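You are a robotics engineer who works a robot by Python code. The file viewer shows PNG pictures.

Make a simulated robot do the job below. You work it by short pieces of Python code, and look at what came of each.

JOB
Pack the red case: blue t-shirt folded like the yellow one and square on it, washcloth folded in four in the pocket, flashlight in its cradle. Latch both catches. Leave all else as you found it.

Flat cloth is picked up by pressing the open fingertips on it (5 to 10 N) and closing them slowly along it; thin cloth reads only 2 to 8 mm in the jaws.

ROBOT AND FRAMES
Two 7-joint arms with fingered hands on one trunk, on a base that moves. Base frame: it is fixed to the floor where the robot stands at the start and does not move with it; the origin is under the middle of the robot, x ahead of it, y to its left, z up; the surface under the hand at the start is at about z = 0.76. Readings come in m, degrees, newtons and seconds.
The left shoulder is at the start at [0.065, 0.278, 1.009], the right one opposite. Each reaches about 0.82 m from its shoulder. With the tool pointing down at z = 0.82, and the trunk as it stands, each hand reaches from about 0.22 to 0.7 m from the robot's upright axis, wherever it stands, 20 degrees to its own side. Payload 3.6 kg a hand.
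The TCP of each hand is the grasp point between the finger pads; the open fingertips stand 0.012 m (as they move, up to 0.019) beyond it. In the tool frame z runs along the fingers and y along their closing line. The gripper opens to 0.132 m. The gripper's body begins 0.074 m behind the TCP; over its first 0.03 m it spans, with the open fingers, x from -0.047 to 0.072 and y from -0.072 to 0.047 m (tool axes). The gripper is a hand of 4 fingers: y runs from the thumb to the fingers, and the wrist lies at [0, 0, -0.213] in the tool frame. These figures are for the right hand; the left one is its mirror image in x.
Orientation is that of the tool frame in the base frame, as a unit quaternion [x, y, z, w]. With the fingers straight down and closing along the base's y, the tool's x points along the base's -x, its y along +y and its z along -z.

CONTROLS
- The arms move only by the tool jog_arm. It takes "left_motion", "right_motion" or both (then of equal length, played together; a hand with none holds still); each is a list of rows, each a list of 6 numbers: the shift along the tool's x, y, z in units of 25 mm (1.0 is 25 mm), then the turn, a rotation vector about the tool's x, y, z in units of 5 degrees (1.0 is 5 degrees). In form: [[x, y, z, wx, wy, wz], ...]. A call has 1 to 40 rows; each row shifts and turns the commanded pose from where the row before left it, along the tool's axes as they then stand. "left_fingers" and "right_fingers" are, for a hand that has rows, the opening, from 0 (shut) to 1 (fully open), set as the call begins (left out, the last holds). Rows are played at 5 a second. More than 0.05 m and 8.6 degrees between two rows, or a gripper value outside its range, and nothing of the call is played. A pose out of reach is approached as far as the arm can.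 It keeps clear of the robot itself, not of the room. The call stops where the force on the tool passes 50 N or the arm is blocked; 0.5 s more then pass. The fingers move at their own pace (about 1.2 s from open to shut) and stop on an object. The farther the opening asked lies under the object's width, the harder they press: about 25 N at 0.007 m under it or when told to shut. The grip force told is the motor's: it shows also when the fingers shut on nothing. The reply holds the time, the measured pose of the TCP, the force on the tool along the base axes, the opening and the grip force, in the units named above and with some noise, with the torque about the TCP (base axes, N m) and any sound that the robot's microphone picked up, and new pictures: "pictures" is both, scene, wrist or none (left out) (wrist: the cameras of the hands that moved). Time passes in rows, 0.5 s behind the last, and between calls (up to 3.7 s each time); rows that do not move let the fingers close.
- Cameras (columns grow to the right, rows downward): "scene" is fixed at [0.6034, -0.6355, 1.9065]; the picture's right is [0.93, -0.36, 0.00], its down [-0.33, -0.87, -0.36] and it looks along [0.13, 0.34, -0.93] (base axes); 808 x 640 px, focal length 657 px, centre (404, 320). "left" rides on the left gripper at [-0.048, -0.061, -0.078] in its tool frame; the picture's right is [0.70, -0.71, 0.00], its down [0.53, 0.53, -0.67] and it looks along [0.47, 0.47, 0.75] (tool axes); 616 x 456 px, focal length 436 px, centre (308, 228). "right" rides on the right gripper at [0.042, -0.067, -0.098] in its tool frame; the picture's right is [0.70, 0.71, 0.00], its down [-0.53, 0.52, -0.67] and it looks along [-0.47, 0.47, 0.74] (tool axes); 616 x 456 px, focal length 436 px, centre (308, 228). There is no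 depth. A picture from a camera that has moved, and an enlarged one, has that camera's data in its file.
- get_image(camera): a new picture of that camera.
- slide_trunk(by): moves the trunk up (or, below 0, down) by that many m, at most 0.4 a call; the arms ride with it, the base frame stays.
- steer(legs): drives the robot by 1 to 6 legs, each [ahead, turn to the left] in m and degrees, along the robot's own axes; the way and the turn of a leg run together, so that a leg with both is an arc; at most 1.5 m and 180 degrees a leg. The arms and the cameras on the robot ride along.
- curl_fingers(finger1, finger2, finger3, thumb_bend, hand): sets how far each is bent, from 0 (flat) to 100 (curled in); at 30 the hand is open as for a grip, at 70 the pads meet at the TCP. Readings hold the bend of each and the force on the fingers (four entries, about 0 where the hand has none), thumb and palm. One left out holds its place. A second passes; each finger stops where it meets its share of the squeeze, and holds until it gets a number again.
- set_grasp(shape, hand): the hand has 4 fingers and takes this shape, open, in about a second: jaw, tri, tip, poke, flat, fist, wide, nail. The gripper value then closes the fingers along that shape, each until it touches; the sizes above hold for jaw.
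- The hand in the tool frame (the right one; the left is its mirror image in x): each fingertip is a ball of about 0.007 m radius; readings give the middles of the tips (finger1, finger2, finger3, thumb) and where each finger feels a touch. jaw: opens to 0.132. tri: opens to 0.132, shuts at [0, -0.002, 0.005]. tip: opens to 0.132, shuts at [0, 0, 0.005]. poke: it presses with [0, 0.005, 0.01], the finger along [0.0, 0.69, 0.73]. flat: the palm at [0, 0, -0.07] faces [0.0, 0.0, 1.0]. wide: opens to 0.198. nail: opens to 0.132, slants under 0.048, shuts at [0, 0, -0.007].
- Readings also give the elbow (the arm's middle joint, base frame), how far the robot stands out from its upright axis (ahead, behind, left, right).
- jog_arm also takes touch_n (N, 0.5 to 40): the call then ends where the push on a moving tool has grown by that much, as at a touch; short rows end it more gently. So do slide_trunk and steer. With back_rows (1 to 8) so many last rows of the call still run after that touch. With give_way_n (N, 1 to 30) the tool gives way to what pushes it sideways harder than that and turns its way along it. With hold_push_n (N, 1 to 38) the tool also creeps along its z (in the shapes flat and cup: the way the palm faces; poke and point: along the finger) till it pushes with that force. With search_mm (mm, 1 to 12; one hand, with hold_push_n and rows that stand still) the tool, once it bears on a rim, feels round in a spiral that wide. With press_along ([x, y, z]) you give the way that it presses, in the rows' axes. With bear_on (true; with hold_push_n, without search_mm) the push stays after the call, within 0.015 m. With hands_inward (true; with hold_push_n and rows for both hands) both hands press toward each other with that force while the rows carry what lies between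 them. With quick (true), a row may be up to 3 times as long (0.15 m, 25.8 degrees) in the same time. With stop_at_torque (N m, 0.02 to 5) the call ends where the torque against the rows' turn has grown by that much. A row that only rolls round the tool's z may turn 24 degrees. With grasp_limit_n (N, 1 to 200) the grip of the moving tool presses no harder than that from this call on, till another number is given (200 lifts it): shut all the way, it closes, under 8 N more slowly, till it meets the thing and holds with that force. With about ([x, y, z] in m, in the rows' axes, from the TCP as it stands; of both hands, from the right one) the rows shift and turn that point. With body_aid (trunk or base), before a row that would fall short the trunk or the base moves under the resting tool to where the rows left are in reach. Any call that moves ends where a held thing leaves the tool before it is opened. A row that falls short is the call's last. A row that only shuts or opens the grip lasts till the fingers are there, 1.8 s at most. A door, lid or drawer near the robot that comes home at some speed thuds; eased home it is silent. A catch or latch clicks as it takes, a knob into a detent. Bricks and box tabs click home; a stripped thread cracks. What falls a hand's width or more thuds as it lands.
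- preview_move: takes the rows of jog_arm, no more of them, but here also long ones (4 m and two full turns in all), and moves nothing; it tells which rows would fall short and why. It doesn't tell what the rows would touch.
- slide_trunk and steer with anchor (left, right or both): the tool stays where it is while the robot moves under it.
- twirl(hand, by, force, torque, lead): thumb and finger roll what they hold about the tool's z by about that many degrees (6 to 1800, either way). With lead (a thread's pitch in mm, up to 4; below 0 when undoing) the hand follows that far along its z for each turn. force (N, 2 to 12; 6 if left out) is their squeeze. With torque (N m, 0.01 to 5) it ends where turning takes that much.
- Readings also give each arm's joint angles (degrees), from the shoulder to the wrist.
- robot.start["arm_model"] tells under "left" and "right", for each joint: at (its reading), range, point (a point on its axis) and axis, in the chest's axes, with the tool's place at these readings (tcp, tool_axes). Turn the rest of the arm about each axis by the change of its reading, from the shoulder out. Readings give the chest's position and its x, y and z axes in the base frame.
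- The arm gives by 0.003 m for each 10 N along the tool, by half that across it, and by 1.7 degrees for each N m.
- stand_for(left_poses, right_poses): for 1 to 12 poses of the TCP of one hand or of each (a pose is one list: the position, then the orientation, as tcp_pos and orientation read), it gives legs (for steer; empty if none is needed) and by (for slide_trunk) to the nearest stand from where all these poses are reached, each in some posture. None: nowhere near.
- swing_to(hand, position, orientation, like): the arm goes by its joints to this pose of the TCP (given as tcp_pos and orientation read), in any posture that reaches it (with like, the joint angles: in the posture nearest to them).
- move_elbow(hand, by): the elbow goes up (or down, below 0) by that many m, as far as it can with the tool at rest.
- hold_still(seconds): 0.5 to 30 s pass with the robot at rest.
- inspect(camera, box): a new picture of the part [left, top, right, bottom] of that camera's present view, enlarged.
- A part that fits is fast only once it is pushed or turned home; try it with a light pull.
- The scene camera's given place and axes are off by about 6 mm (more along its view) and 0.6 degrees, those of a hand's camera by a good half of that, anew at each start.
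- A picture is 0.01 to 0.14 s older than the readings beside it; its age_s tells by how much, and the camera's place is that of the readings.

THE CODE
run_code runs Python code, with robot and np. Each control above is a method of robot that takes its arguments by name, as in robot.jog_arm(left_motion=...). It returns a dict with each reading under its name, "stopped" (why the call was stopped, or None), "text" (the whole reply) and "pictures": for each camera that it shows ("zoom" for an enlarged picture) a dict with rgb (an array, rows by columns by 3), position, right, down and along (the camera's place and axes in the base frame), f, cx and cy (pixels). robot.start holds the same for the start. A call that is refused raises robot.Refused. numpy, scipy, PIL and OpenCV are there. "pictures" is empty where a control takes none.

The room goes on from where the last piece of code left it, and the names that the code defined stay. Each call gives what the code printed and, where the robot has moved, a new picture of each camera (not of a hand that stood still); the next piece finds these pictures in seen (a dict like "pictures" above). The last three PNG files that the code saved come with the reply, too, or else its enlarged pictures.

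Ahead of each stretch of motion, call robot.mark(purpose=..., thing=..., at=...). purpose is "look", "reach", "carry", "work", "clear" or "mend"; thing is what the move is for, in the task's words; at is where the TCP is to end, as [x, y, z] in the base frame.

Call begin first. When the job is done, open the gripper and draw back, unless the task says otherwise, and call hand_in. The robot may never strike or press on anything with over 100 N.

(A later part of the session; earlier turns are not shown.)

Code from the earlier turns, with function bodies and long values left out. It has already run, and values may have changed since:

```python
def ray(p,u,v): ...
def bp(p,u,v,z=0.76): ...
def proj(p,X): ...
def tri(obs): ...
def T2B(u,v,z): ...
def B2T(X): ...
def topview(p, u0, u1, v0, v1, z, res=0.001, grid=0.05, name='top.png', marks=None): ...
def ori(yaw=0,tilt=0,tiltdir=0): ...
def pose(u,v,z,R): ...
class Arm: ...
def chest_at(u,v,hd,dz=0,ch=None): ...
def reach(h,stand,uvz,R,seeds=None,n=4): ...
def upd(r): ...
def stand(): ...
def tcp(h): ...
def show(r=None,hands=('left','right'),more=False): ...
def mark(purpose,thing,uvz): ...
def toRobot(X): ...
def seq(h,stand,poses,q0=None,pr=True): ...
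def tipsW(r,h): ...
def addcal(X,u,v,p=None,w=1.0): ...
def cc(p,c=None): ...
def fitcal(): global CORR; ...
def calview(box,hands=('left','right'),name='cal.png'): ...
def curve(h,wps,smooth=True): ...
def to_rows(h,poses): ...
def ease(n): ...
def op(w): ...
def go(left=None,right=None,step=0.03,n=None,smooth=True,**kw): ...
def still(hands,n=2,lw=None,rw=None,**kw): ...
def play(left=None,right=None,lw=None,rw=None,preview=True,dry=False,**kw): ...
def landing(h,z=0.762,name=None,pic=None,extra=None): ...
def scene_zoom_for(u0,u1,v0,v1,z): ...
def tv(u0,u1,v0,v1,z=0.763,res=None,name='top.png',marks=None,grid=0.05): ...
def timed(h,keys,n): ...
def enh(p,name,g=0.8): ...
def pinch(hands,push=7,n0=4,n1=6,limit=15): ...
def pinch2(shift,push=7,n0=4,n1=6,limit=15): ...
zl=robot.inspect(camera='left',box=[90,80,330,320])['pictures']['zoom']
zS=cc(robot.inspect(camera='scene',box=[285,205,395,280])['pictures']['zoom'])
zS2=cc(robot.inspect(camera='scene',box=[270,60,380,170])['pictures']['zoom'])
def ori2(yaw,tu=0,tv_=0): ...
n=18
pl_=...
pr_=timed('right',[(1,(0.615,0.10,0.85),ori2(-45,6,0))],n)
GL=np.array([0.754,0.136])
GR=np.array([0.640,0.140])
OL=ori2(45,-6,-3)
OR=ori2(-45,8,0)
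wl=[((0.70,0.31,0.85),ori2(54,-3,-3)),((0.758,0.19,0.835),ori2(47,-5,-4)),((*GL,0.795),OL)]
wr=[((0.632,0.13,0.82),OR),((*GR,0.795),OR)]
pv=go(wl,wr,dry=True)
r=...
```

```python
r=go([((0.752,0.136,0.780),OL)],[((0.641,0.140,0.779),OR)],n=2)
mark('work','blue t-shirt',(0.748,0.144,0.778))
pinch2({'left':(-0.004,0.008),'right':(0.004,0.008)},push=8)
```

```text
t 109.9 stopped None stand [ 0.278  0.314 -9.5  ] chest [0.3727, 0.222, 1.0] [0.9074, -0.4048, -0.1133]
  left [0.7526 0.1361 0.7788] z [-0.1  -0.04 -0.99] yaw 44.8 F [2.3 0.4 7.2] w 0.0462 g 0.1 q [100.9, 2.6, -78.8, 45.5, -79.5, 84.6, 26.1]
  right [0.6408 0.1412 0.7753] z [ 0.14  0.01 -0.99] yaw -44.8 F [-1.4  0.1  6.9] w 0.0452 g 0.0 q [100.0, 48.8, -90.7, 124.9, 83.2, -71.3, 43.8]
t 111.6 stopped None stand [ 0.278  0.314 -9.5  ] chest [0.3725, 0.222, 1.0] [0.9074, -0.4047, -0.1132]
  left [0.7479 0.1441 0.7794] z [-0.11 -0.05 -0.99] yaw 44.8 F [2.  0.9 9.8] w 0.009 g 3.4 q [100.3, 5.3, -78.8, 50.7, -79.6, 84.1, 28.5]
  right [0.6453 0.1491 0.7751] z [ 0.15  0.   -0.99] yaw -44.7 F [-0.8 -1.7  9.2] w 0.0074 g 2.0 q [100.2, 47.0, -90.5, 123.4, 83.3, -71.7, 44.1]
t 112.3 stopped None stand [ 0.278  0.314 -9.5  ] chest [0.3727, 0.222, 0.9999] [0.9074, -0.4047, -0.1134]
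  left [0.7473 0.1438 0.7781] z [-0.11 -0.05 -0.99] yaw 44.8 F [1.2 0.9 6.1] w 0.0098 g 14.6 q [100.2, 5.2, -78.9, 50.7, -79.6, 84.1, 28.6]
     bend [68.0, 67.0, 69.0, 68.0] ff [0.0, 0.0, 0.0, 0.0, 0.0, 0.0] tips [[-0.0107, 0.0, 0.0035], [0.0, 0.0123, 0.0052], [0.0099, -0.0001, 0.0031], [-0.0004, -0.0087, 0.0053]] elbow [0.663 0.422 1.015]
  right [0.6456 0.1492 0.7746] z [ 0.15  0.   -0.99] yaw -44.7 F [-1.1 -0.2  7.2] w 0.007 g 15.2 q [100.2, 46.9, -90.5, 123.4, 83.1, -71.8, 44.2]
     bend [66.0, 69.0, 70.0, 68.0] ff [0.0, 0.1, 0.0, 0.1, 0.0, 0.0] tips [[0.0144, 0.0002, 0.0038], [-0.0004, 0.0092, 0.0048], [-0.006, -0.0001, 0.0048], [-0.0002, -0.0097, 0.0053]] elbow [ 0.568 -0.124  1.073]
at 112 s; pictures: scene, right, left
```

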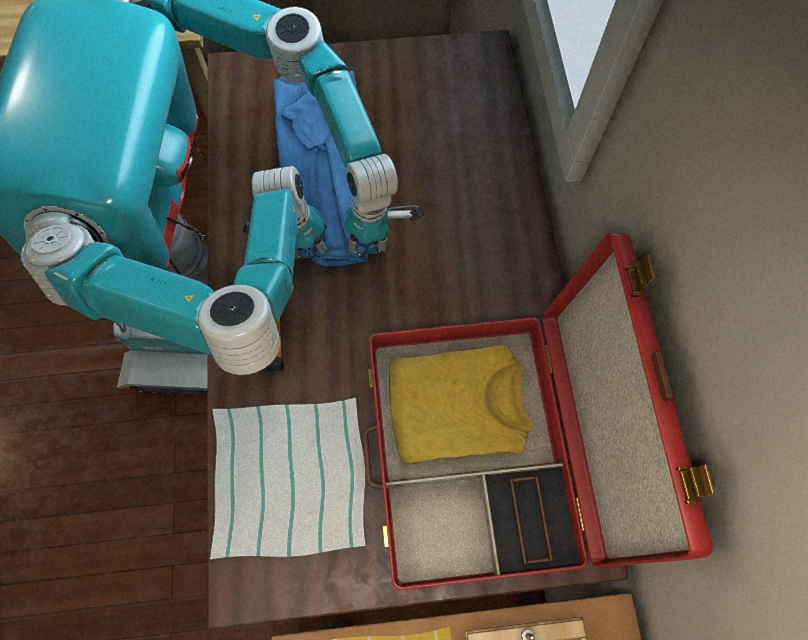

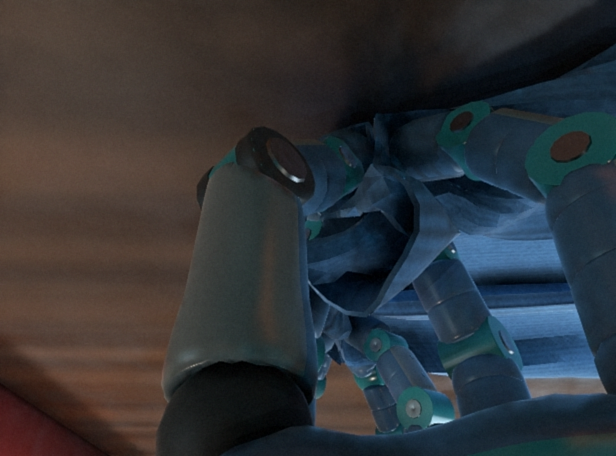

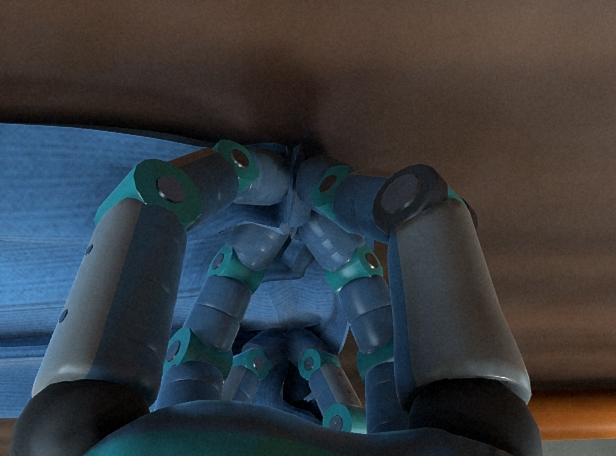

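```python
n=14
pl_=timed('left',[(0.15,(0.748,0.145,0.805),ori2(45,-6,-5)),(0.6,(0.747,0.152,0.885),ori2(45,-6,-13)),(1,(0.745,0.165,0.95),ori2(45,-6,-20))],n)
pr_=timed('right',[(0.15,(0.643,0.149,0.802),ori2(-45,8,-2)),(0.6,(0.637,0.154,0.882),ori2(-45,8,-12)),(1,(0.633,0.165,0.947),ori2(-45,8,-20))],n)
pv=play(pl_,pr_,dry=True)
if 'every row is in reach' in pv['text']:
    mark('work','blue t-shirt',(0.745,0.165,0.95))
    r=play(pl_,pr_); show(r)
    tv(0.5,0.9,0.05,0.65,z=0.768,grid=0.02);
```

```text
14 rows: every row is in reach

t 115.6 stopped None stand [ 0.278  0.314 -9.5  ] chest [0.3734, 0.2214, 0.9995] [0.9073, -0.4047, -0.1146]
  left [0.7448 0.1659 0.948 ] z [-0.11 -0.34 -0.93] yaw 46.4 F [0.8 0.4 0.3] w 0.0086 g 15.4 q [106.3, 25.2, -65.4, 72.3, -72.5, 82.7, 35.5]
  right [0.6338 0.1648 0.9442] z [ 0.13 -0.34 -0.93] yaw -46.2 F [-0.   0.1  0.1] w 0.007 g 15.1 q [123.4, 38.9, -82.4, 111.6, 109.4, -98.7, 40.8]
    left joints allow a turn about the tool's z of [210.0, -140.0]
    right joints allow a turn about the tool's z of [160.0, -210.0]
at 116 s; pictures: scene, right, left, top.png
```

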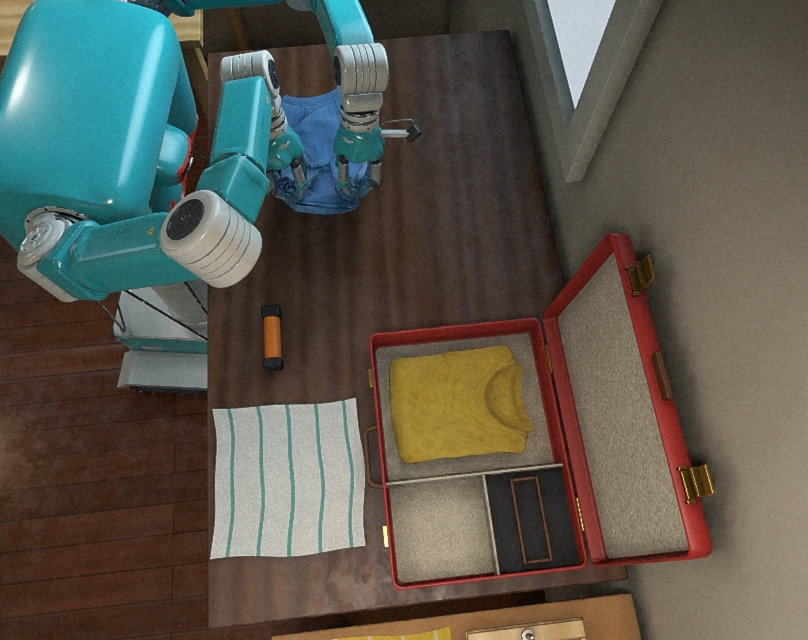

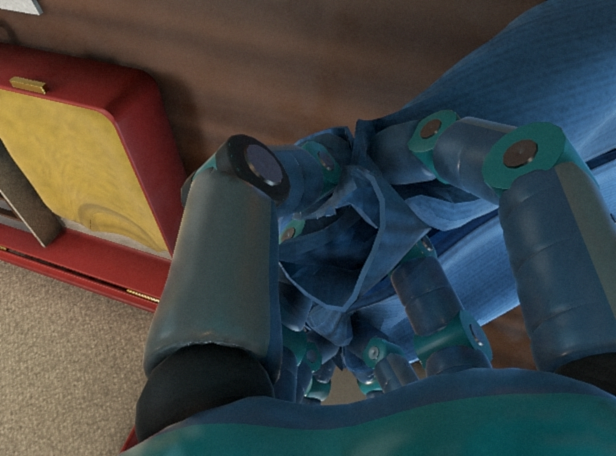

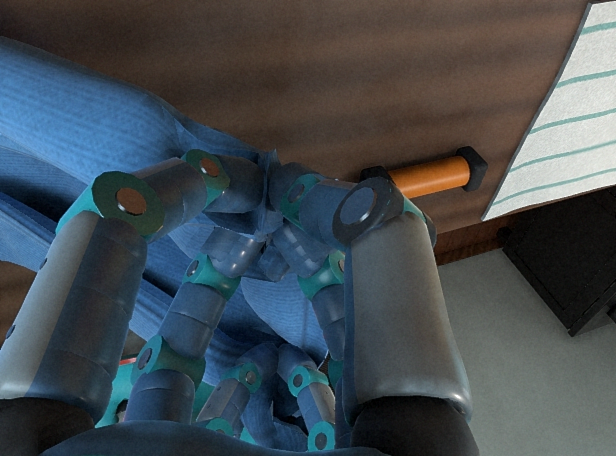

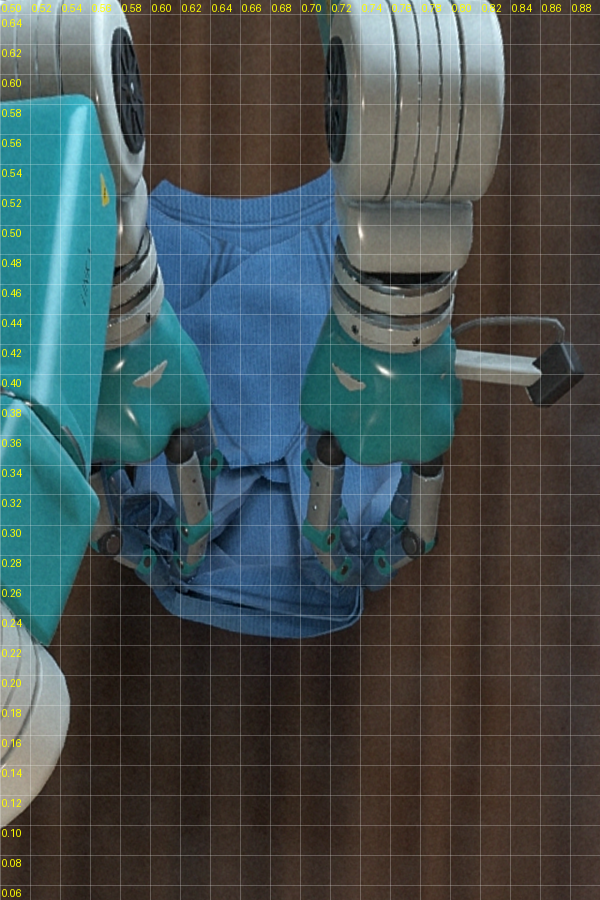

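```python
n=16
pl_=timed('left',[(0.38,(0.748,0.085,0.948),ori2(45,-6,-26)),(1,(0.738,0.225,0.958),ori2(45,-6,-28))],n)
pr_=timed('right',[(0.38,(0.636,0.085,0.945),ori2(-45,8,-22)),(1,(0.626,0.220,0.955),ori2(-45,8,-26))],n)
pv=play(pl_,pr_,dry=True)
if 'every row is in reach' in pv['text']:
    mark('work','blue t-shirt',(0.73,0.39,0.805))
    r=play(pl_,pr_); show(r)
    tv(0.5,0.9,0.05,0.65,z=0.768,grid=0.02);
```

```text
16 rows: every row is in reach

t 119.4 stopped None stand [ 0.278  0.314 -9.5  ] chest [0.3733, 0.2216, 1.0004] [0.9073, -0.4047, -0.114]
  left [0.7377 0.2252 0.957 ] z [-0.1  -0.47 -0.88] yaw 48.5 F [1.1 0.4 0.5] w 0.0086 g 14.6 q [99.3, 39.9, -61.1, 91.4, -72.1, 76.4, 38.9]
  right [0.6256 0.2198 0.9547] z [ 0.13 -0.44 -0.89] yaw -47.9 F [ 0.6 -0.2  0.2] w 0.007 g 15.1 q [130.8, 26.3, -85.8, 101.4, 114.5, -100.8, 42.5]
    left joints allow a turn about the tool's z of [210.0, -190.0]
    right joints allow a turn about the tool's z of [160.0, -220.0]
at 119 s; pictures: scene, right, left, top.png
```

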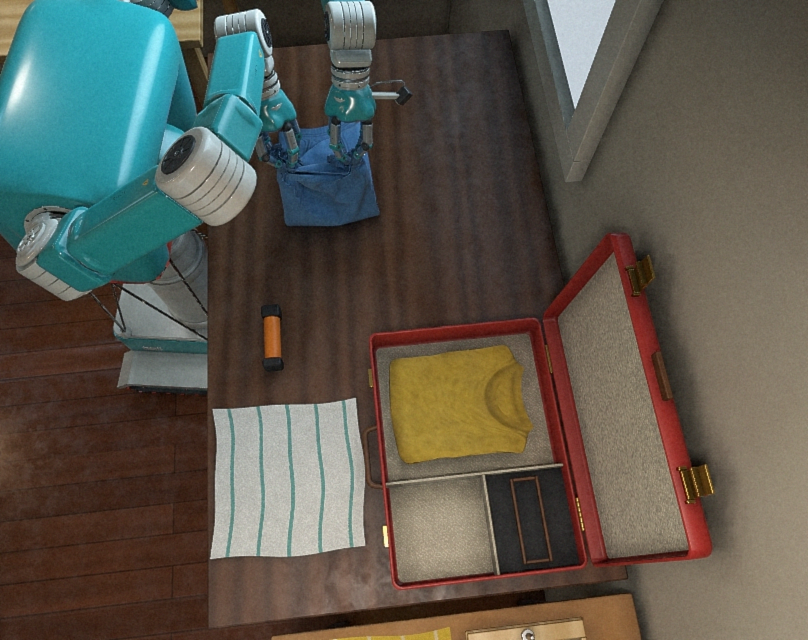

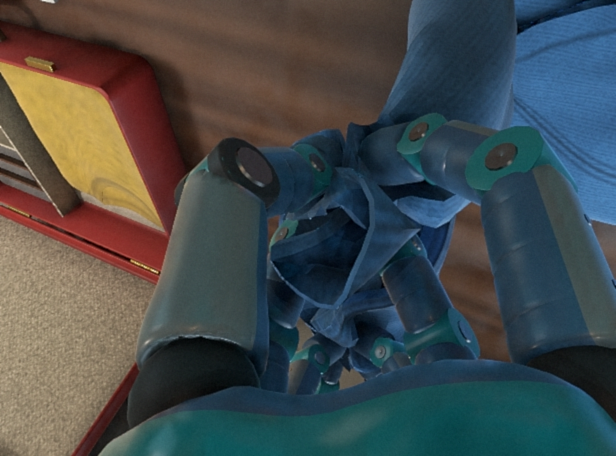

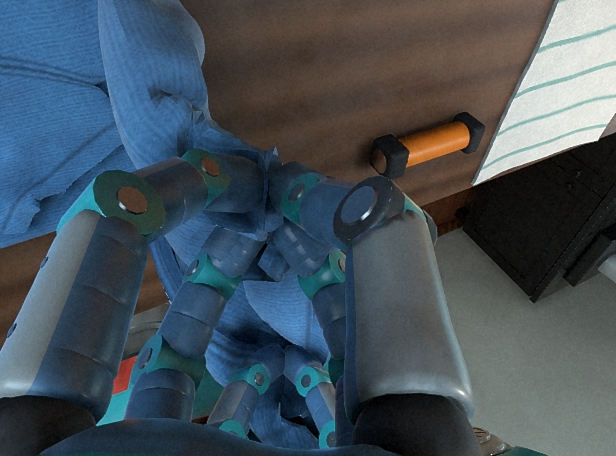

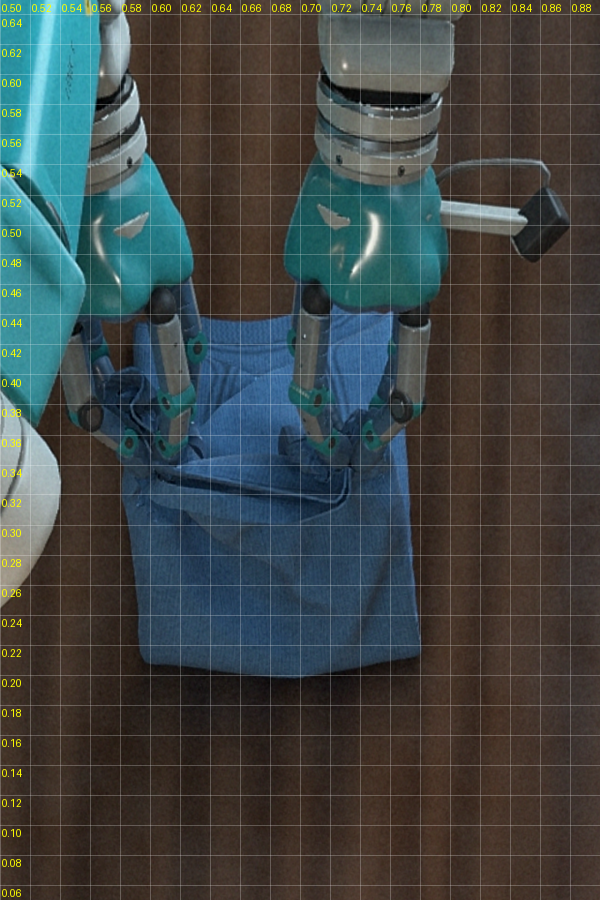

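```python
n=12
pl_=timed('left',[(0.5,(0.736,0.312,0.89),ori2(45,-6,-34)),(1,(0.734,0.378,0.812),ori2(45,-6,-42))],n)
pr_=timed('right',[(0.5,(0.624,0.307,0.887),ori2(-45,8,-32)),(1,(0.622,0.373,0.809),ori2(-45,8,-40))],n)
pv=play(pl_,pr_,dry=True)
if 'every row is in reach' in pv['text']:
    mark('work','blue t-shirt',(0.734,0.378,0.812))
    r=play(pl_,pr_); show(r)
    tv(0.5,0.9,0.1,0.55,z=0.775,grid=0.02);
```

```text
12 rows: right hand would fall short: row 5, 6, 7, 8, 9, 10, 11, 12 (row 5: the arm would meet the robot's body; short by 0.02 m and 1.0 degrees; no clear posture reaches the last pose from here; with body_aid the robot looks for a place from which the rows are in reach)
at 120 s; pictures: scene
```

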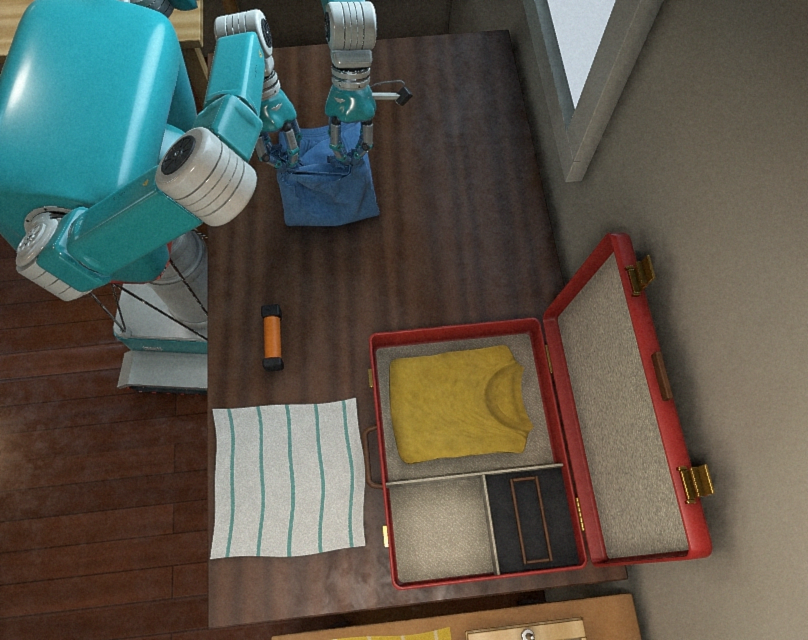

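```python
n=12
for (tuL,tuR,tvR) in [(-10,2,-30),(-10,2,-20),(-8,5,-20),(-10,2,-10),(-8,6,-10),(-8,6,0),(-14,-3,-20),(-14,-3,-30)]:
    pl_=timed('left',[(0.5,(0.736,0.312,0.89),ori2(45,tuL,-34)),(1,(0.734,0.378,0.812),ori2(45,tuL,-42))],n)
    pr_=timed('right',[(0.5,(0.624,0.307,0.887),ori2(-45,tuR,(tvR-26)/2)),(1,(0.622,0.373,0.809),ori2(-45,tuR,tvR))],n)
    print(tuL,tuR,tvR,end=' '); pv=play(pl_,pr_,dry=True)
```

```text
-10 2 -30 12 rows: right hand would fall short: row 6, 7, 8, 9, 10, 11, 12 (row 6: the arm would meet the robot's body; short by 0.021 m and 1.0 degrees; no clear posture reaches the last pose from here; it does with the tool turned by [29.0, -7.0, 1.0] degrees about the base axes; with body_aid the robot looks for a place from which the rows are in reach)

-10 2 -20 12 rows: right hand would fall short: row 7, 8, 9, 10, 11, 12 (row 7: the arm would meet the robot's body; short by 0.019 m and 1.0 degrees; the last pose is in reach with the trunk moved by -0.2 m; with body_aid the robot looks for a place from which the rows are in reach)

-8 5 -20 12 rows: right hand would fall short: row 7, 8, 9, 10, 11, 12 (row 7: the arm would meet the robot's body; short by 0.02 m and 1.0 degrees; the last pose is in reach with the trunk moved by -0.2 m; with body_aid the robot looks for a place from which the rows are in reach)

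-10 2 -10 12 rows: right hand would fall short: row 10, 12 (row 10: the arm would meet the robot's body; short by 0.019 m and 1.0 degrees; the last pose is in reach with the trunk moved by -0.15 m; with body_aid the robot looks for a place from which the rows are in reach)

-8 6 -10 12 rows: right hand would fall short: row 9, 11, 12 (row 9: the arm would meet the robot's body; short by 0.008 m and 1.0 degrees; the last pose is in reach with the trunk moved by -0.15 m; with body_aid the robot looks for a place from which the rows are in reach)

-8 6 0 12 rows: every row is in reach

-14 -3 -20 12 rows: right hand would fall short: row 7, 8, 9, 10, 11, 12 (row 7: the arm would meet the robot's body; short by 0.02 m and 1.0 degrees; the last pose is in reach with the trunk moved by -0.2 m; with body_aid the robot looks for a place from which the rows are in reach)

-14 -3 -30 12 rows: right hand would fall short: row 6, 7, 8, 9, 10, 11, 12 (row 6: the arm would meet the robot's body; short by 0.021 m and 2.0 degrees; no clear posture reaches the last pose from here; it does with the tool turned by [29.0, -8.0, -1.0] degrees about the base axes; with body_aid the robot looks for a place from which the rows are in reach)
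at 120 s; pictures: scene
```

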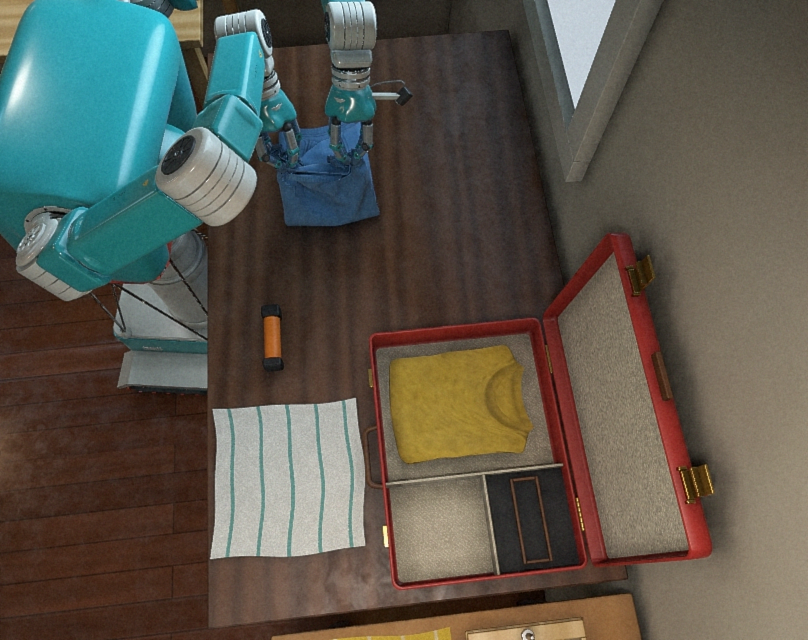

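```python
n=12
pl_=timed('left',[(0.5,(0.736,0.312,0.89),ori2(45,-8,-34)),(1,(0.734,0.378,0.812),ori2(45,-8,-42))],n)
pr_=timed('right',[(0.5,(0.624,0.307,0.887),ori2(-45,6,-13)),(1,(0.622,0.373,0.809),ori2(-45,6,0))],n)
mark('work','blue t-shirt',(0.734,0.378,0.812))
r=play(pl_,pr_); show(r)
tv(0.5,0.9,0.1,0.55,z=0.775,grid=0.02);
```

```text
t 122.5 stopped None stand [ 0.278  0.314 -9.5  ] chest [0.3733, 0.2215, 1.0005] [0.9073, -0.4047, -0.1139]
  left [0.7348 0.3767 0.8114] z [-0.12 -0.67 -0.74] yaw 52.6 F [1.1 0.5 0.6] w 0.0086 g 15.2 q [63.2, 65.7, -55.2, 113.2, -71.8, 56.2, 15.7]
  right [0.6227 0.3731 0.8081] z [ 0.11  0.   -0.99] yaw -44.6 F [-0.  -0.3  0.3] w 0.007 g 15.0 q [117.1, 9.0, -87.8, 93.5, 100.0, -71.9, 51.8]
    left joints allow a turn about the tool's z of [190.0, -230.0]
    right joints allow a turn about the tool's z of [20.0, -220.0]
at 123 s; pictures: scene, right, left, top.png
```

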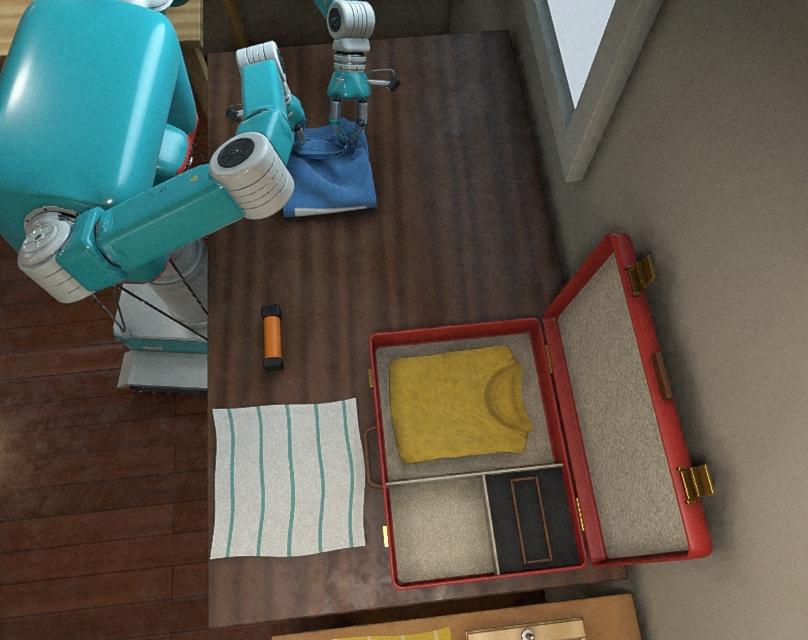

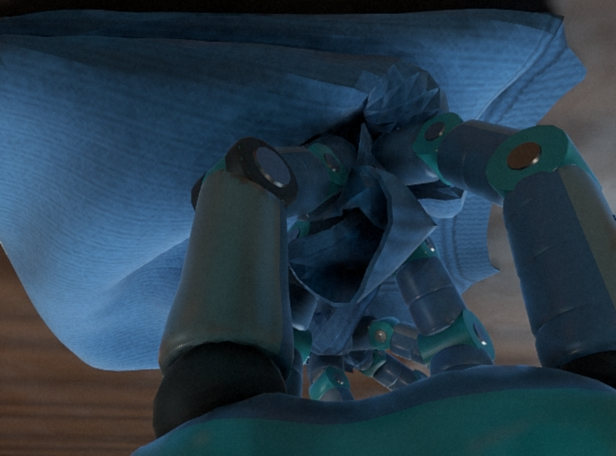

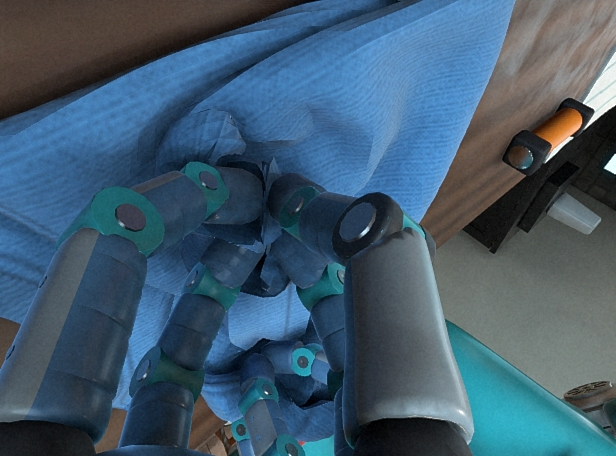

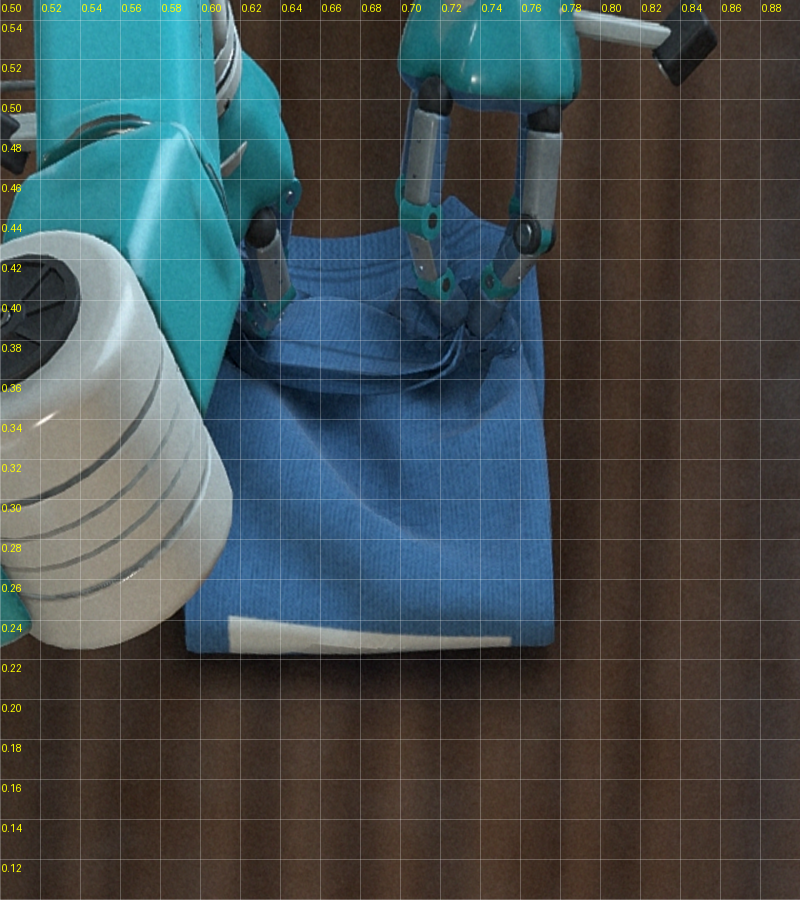

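```python
r=go([((0.736,0.356,0.806),ori2(45,-8,-42))],[((0.620,0.351,0.803),ori2(-45,6,0))],step=0.012); show(r)
mark('clear','blue t-shirt',(0.74,0.40,0.87))
n=13
pl_=timed('left',[(0.08,(0.737,0.356,0.812),ori2(45,-8,-41)),(0.3,(0.738,0.362,0.811),ori2(45,-8,-18)),(0.7,(0.735,0.43,0.804),ori2(45,-6,-4)),(1,(0.76,0.42,0.865),ori2(45,-6,0))],n)
pr_=timed('right',[(0.08,(0.619,0.350,0.806),ori2(-45,6,0)),(0.3,(0.618,0.358,0.805),ori2(-45,6,3)),(0.7,(0.618,0.425,0.805),ori2(-45,6,17)),(1,(0.60,0.39,0.865),ori2(-45,6,14))],n)
pv=play(pl_,pr_,dry=True)
if 'every row is in reach' in pv['text']:
    r=play(pl_,pr_,lw=0.045,rw=0.045); show(r)
    tv(0.5,0.9,0.1,0.55,z=0.775,grid=0.02);
```

```text
t 123.4 stopped None stand [ 0.278  0.314 -9.5  ] chest [0.3733, 0.2217, 1.0005] [0.9073, -0.4048, -0.1138]
  left [0.7353 0.3567 0.8061] z [-0.13 -0.67 -0.73] yaw 52.9 F [1.2 1.1 0.8] w 0.0086 g 15.0 q [64.3, 62.3, -56.5, 112.0, -74.0, 55.4, 17.8]
  right [0.6199 0.3511 0.8031] z [ 0.1   0.   -0.99] yaw -45.1 F [1.  0.5 0.4] w 0.007 g 14.9 q [116.0, 12.6, -88.7, 98.7, 98.5, -71.0, 53.8]
    left joints allow a turn about the tool's z of [190.0, -240.0]
    right joints allow a turn about the tool's z of [120.0, -220.0]
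Traceback (most recent call last):
  File "code67", line 7, in <module>
    pv=play(pl_,pr_,dry=True)
  File "code18", line 7, in play
    v=np.array(v); assert np.linalg.norm(v[:,:3],axis=1).max()<2 and np.linalg.norm(v[:,3:],axis=1).max()<1.72,(k,np.linalg.norm(v[:,:3],axis=1).max(),np.linalg.norm(v[:,3:],axis=1).max())
                          ^^^^^^^^^^^^^^^^^^^^^^^^^^^^^^^^^^^^^^^^^^^^^^^^^^^^^^^^^^^^^^^^^^^^^^^^^^^^^^^^^^^^
AssertionError: ('left_motion', np.float64(0.9125974010289936), np.float64(1.8653742755201976))
at 123 s; pictures: scene, right, left
```

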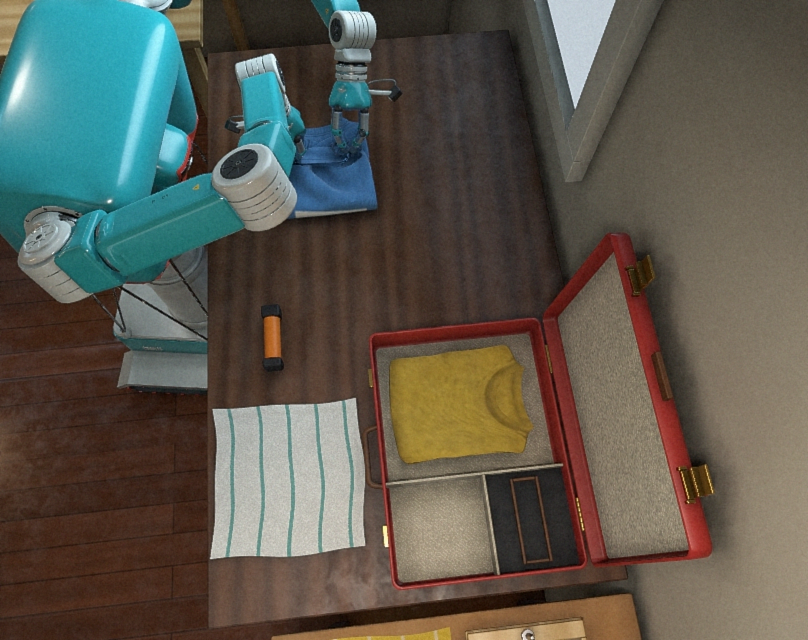

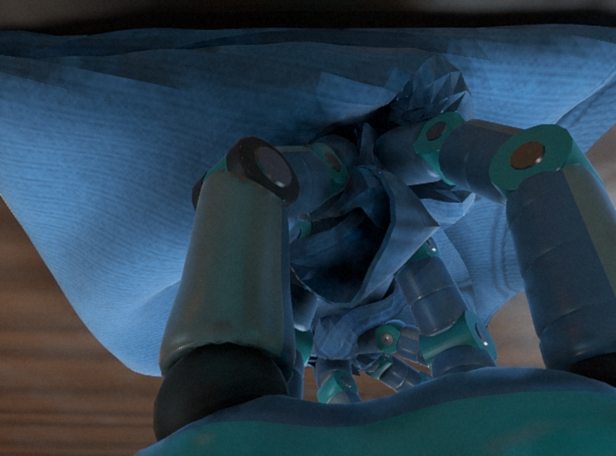

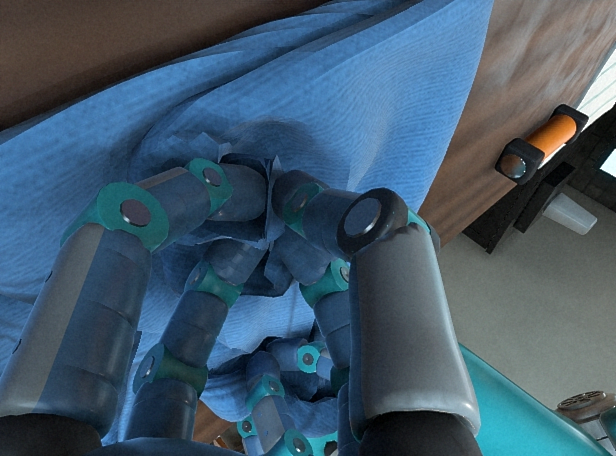

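```python
tv(0.5,0.9,0.1,0.55,z=0.775,grid=0.02);
```

```text
at 123 s; pictures: top.png
```

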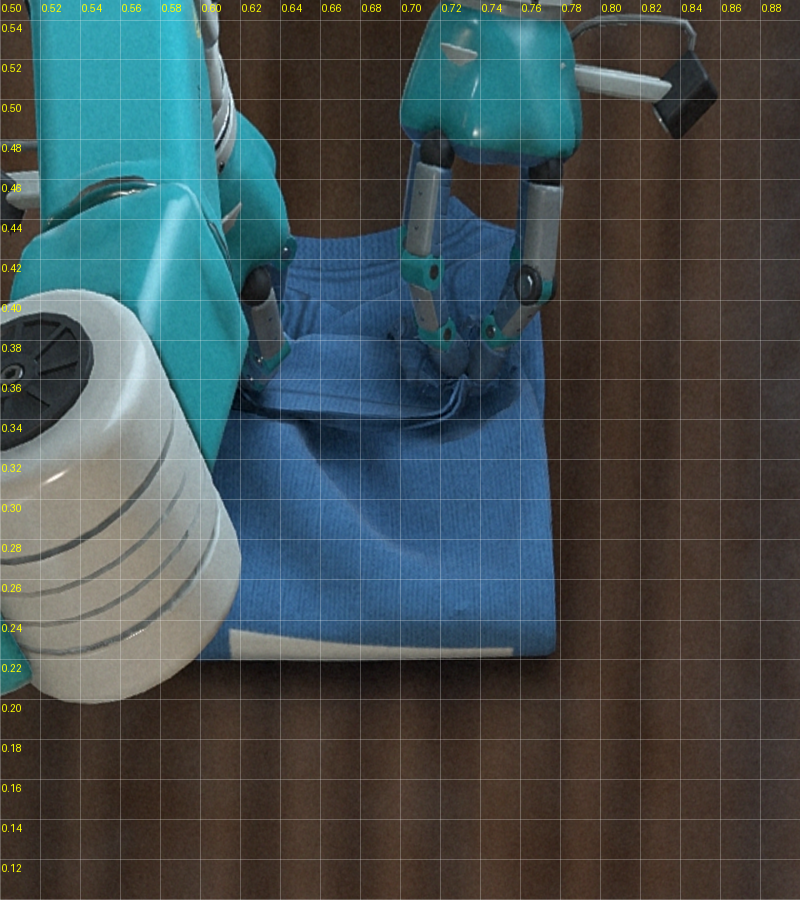

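```python
mark('clear','blue t-shirt',(0.76,0.42,0.865))
n=16
pl_=timed('left',[(0.08,(0.737,0.356,0.812),ori2(45,-8,-41)),(0.34,(0.738,0.358,0.810),ori2(45,-8,-16)),(0.72,(0.735,0.425,0.803),ori2(45,-6,-4)),(1,(0.76,0.41,0.865),ori2(45,-6,0))],n)
pr_=timed('right',[(0.08,(0.619,0.350,0.806),ori2(-45,6,0)),(0.34,(0.618,0.354,0.804),ori2(-45,6,3)),(0.72,(0.620,0.420,0.803),ori2(-45,6,17)),(1,(0.60,0.38,0.865),ori2(-45,6,14))],n)
pv=play(pl_,pr_,dry=True)
if 'every row is in reach' in pv['text']:
    r=play(pl_,pr_,lw=0.045,rw=0.045); show(r)
    tv(0.5,0.9,0.1,0.55,z=0.775,grid=0.02);
```

```text
16 rows: every row is in reach

t 127.1 stopped None stand [ 0.278  0.314 -9.5  ] chest [0.3735, 0.2215, 1.0003] [0.9073, -0.4047, -0.1143]
  left [0.7601 0.4096 0.8656] z [-0.1   0.   -0.99] yaw 44.7 F [1.1 0.4 0.4] w 0.0452 g 0.0 q [92.5, 54.1, -68.6, 100.5, -76.6, 95.3, 31.2]
  right [0.6004 0.3791 0.8659] z [ 0.1   0.24 -0.97] yaw -45.9 F [-0.2  0.   0.1] w 0.0458 g 0.1 q [117.3, 19.2, -80.8, 105.9, 98.6, -64.5, 57.4]
    left joints allow a turn about the tool's z of [200.0, -140.0]
    right joints allow a turn about the tool's z of [150.0, -230.0]
at 127 s; pictures: scene, right, left, top.png
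```

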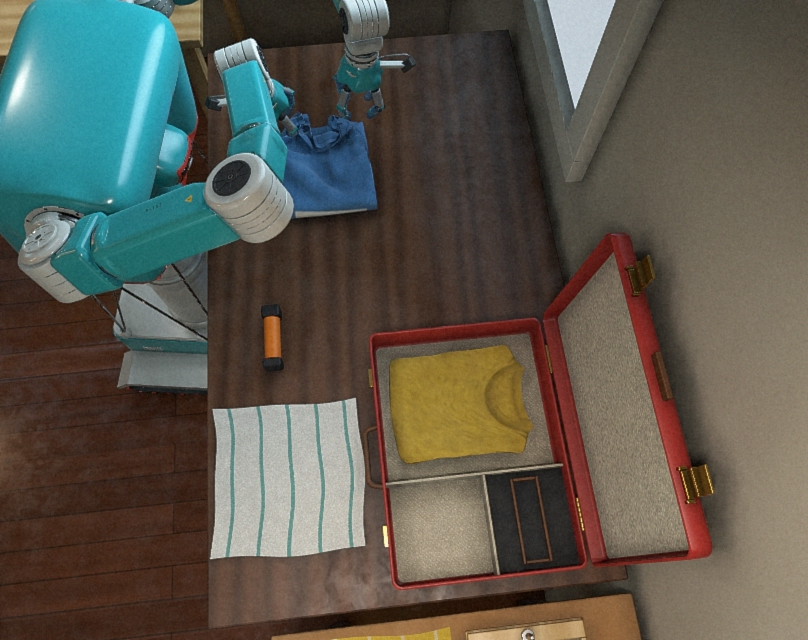

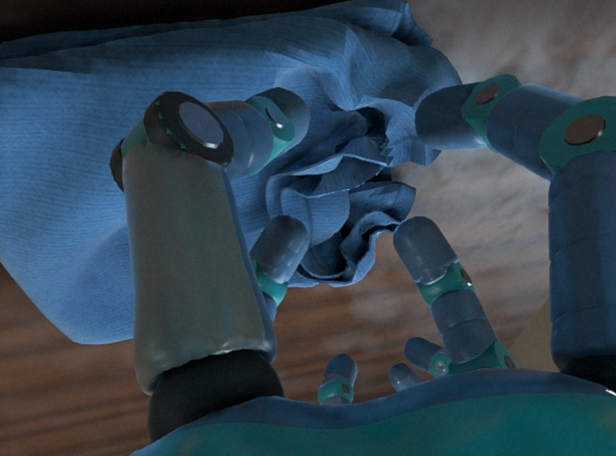

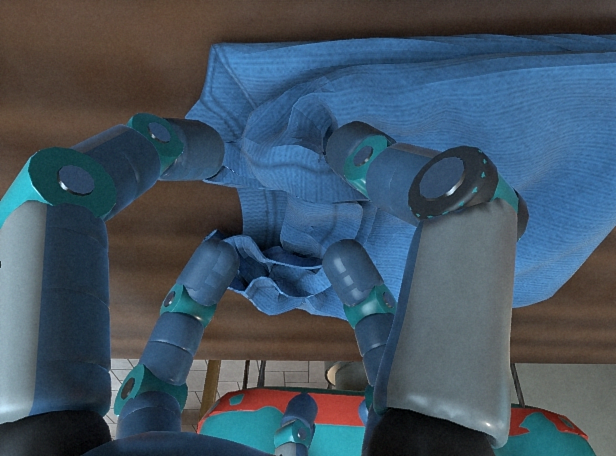

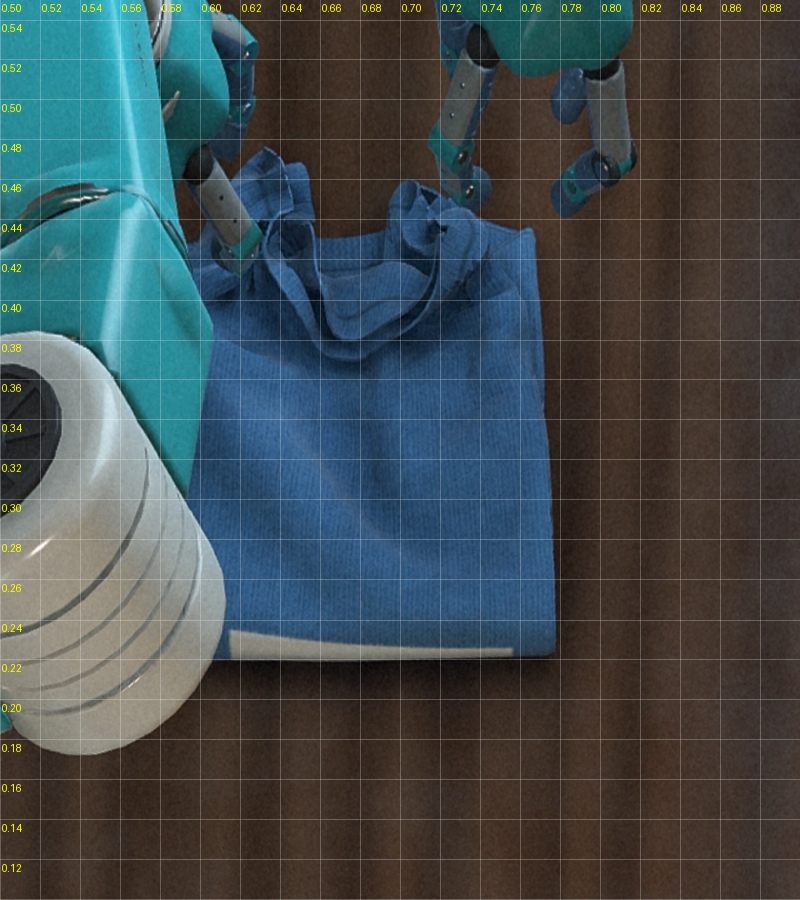

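```python
mark('work','blue t-shirt',(0.676,0.445,0.80))
n=20
pl_=timed('left',[(0.25,(0.735,0.36,0.855),ori2(45,-6,0)),(0.40,(0.69,0.338,0.825),ori2(45,-4,0)),(0.5,(0.681,0.342,0.802),ori2(45,-3,0)),(0.82,(0.676,0.445,0.799),ori2(45,-3,0)),(1,(0.70,0.44,0.86),ori2(45,-4,0))],n)
pr_=timed('right',[(0.4,(0.585,0.22,0.865),ori2(-45,6,4)),(1,(0.60,0.19,0.85),ori2(-45,4,0))],n)
pv=play(pl_,pr_,dry=True)
if 'every row is in reach' in pv['text']:
    r=play(pl_,pr_,lw=0.05,rw=0.056); show(r)
    tv(0.5,0.9,0.1,0.55,z=0.775,grid=0.02);
```

```text
20 rows: every row is in reach

t 131.6 stopped None stand [ 0.278  0.314 -9.5  ] chest [0.3731, 0.2218, 1.0011] [0.9074, -0.4048, -0.1133]
  left [0.6998 0.4396 0.8603] z [-0.07  0.   -1.  ] yaw 44.9 F [1.2 0.6 0.3] w 0.0496 g 0.0 q [91.6, 63.1, -69.2, 118.9, -75.7, 90.7, 40.2]
  right [0.6006 0.1903 0.8502] z [ 0.07 -0.01 -1.  ] yaw -44.5 F [-0.1 -0.   0.3] w 0.056 g 0.2 q [113.0, 43.8, -86.3, 125.3, 101.0, -74.2, 48.0]
    left joints allow a turn about the tool's z of [210.0, -130.0]
    right joints allow a turn about the tool's z of [170.0, -220.0]
at 132 s; pictures: scene, right, left, top.png
```

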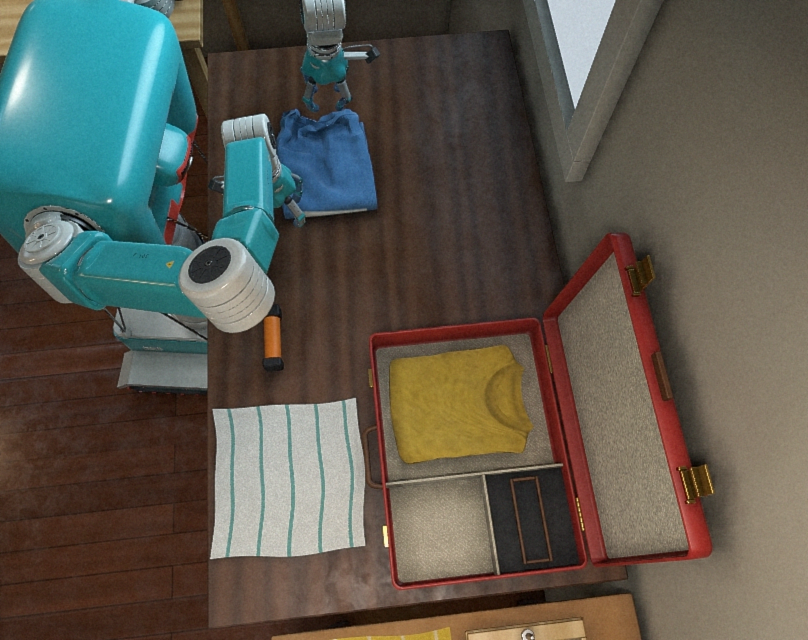

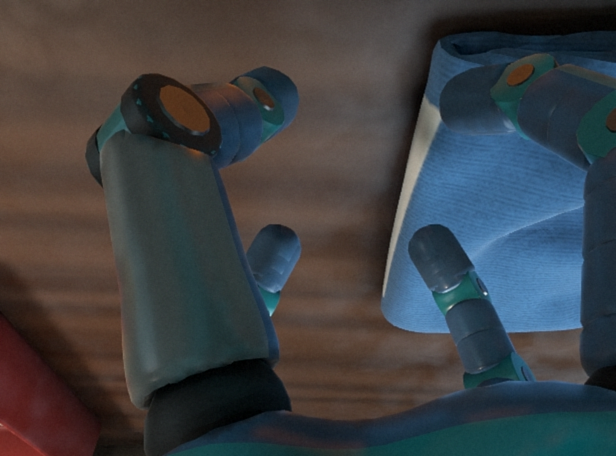

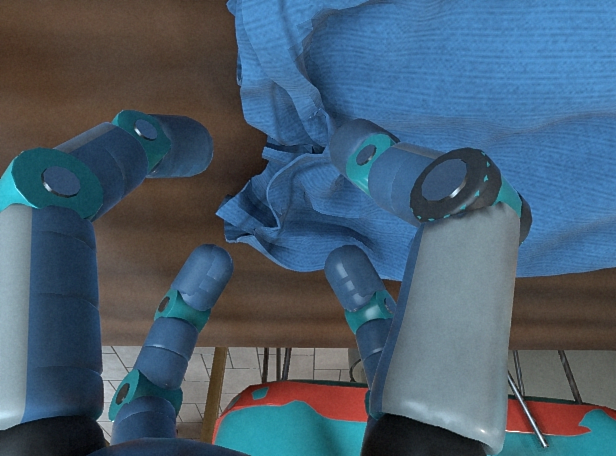

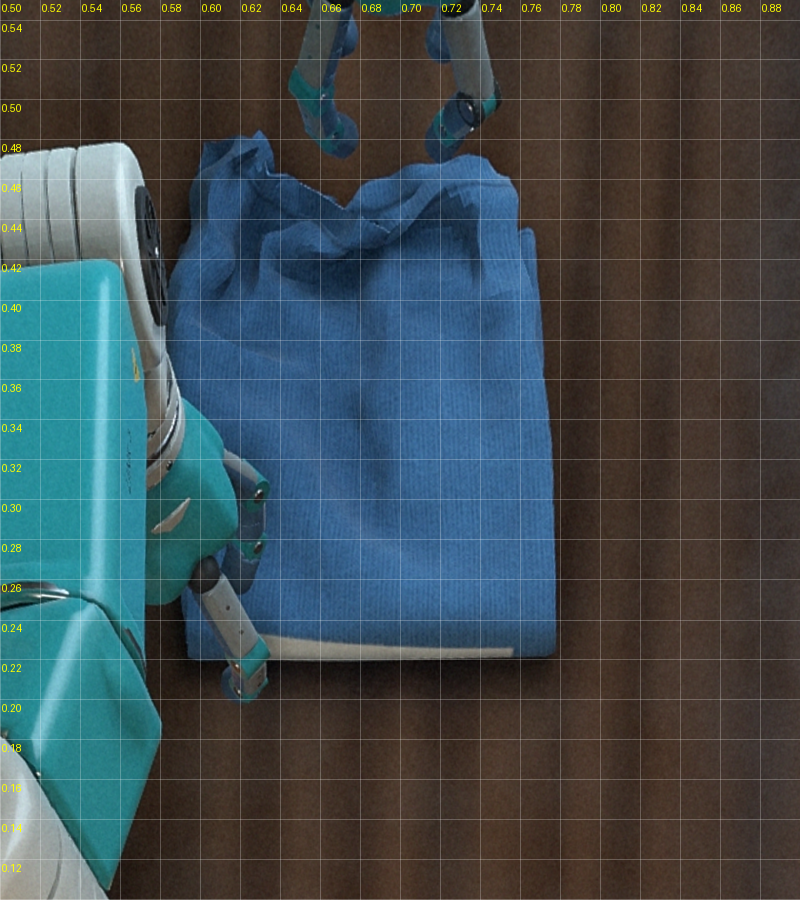

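```python
GL=np.array([0.749,0.236]); GR=np.array([0.624,0.235])
OL=ori2(45,-4,8); OR=ori2(-45,4,8)
wl=[((0.735,0.35,0.855),ori2(45,-4,3)),((0.749,0.25,0.83),OL),((*GL,0.803),OL)]
wr=[((0.618,0.222,0.83),OR),((*GR,0.803),OR)]
pv=go(wl,wr,dry=True)
if 'every row is in reach' in pv['text']:
    mark('reach','blue t-shirt',(*GL,0.78))
    r=go(wl,wr,lw=0.049,rw=0.049); show(r)
    pl=landing('left',0.768); pr=landing('right',0.768)
```

```text
10 rows: every row is in reach

t 134.1 stopped None stand [ 0.278  0.314 -9.5  ] chest [0.374, 0.221, 0.9992] [0.9071, -0.4046, -0.1156]
  left [0.7503 0.2358 0.8027] z [-0.07  0.14 -0.99] yaw 45.1 F [1.2 0.7 0.5] w 0.0496 g 0.1 q [100.1, 18.6, -78.9, 70.6, -82.1, 94.0, 36.1]
  right [0.6247 0.235  0.803 ] z [ 0.07  0.14 -0.99] yaw -45.6 F [-0.2  0.1  0.3] w 0.0474 g 0.1 q [106.9, 38.3, -88.7, 119.5, 93.1, -64.8, 48.8]
    left joints allow a turn about the tool's z of [200.0, -140.0]
    right joints allow a turn about the tool's z of [120.0, -220.0]
at 134 s; pictures: scene, right, left, left_land.png, right_land.png
```

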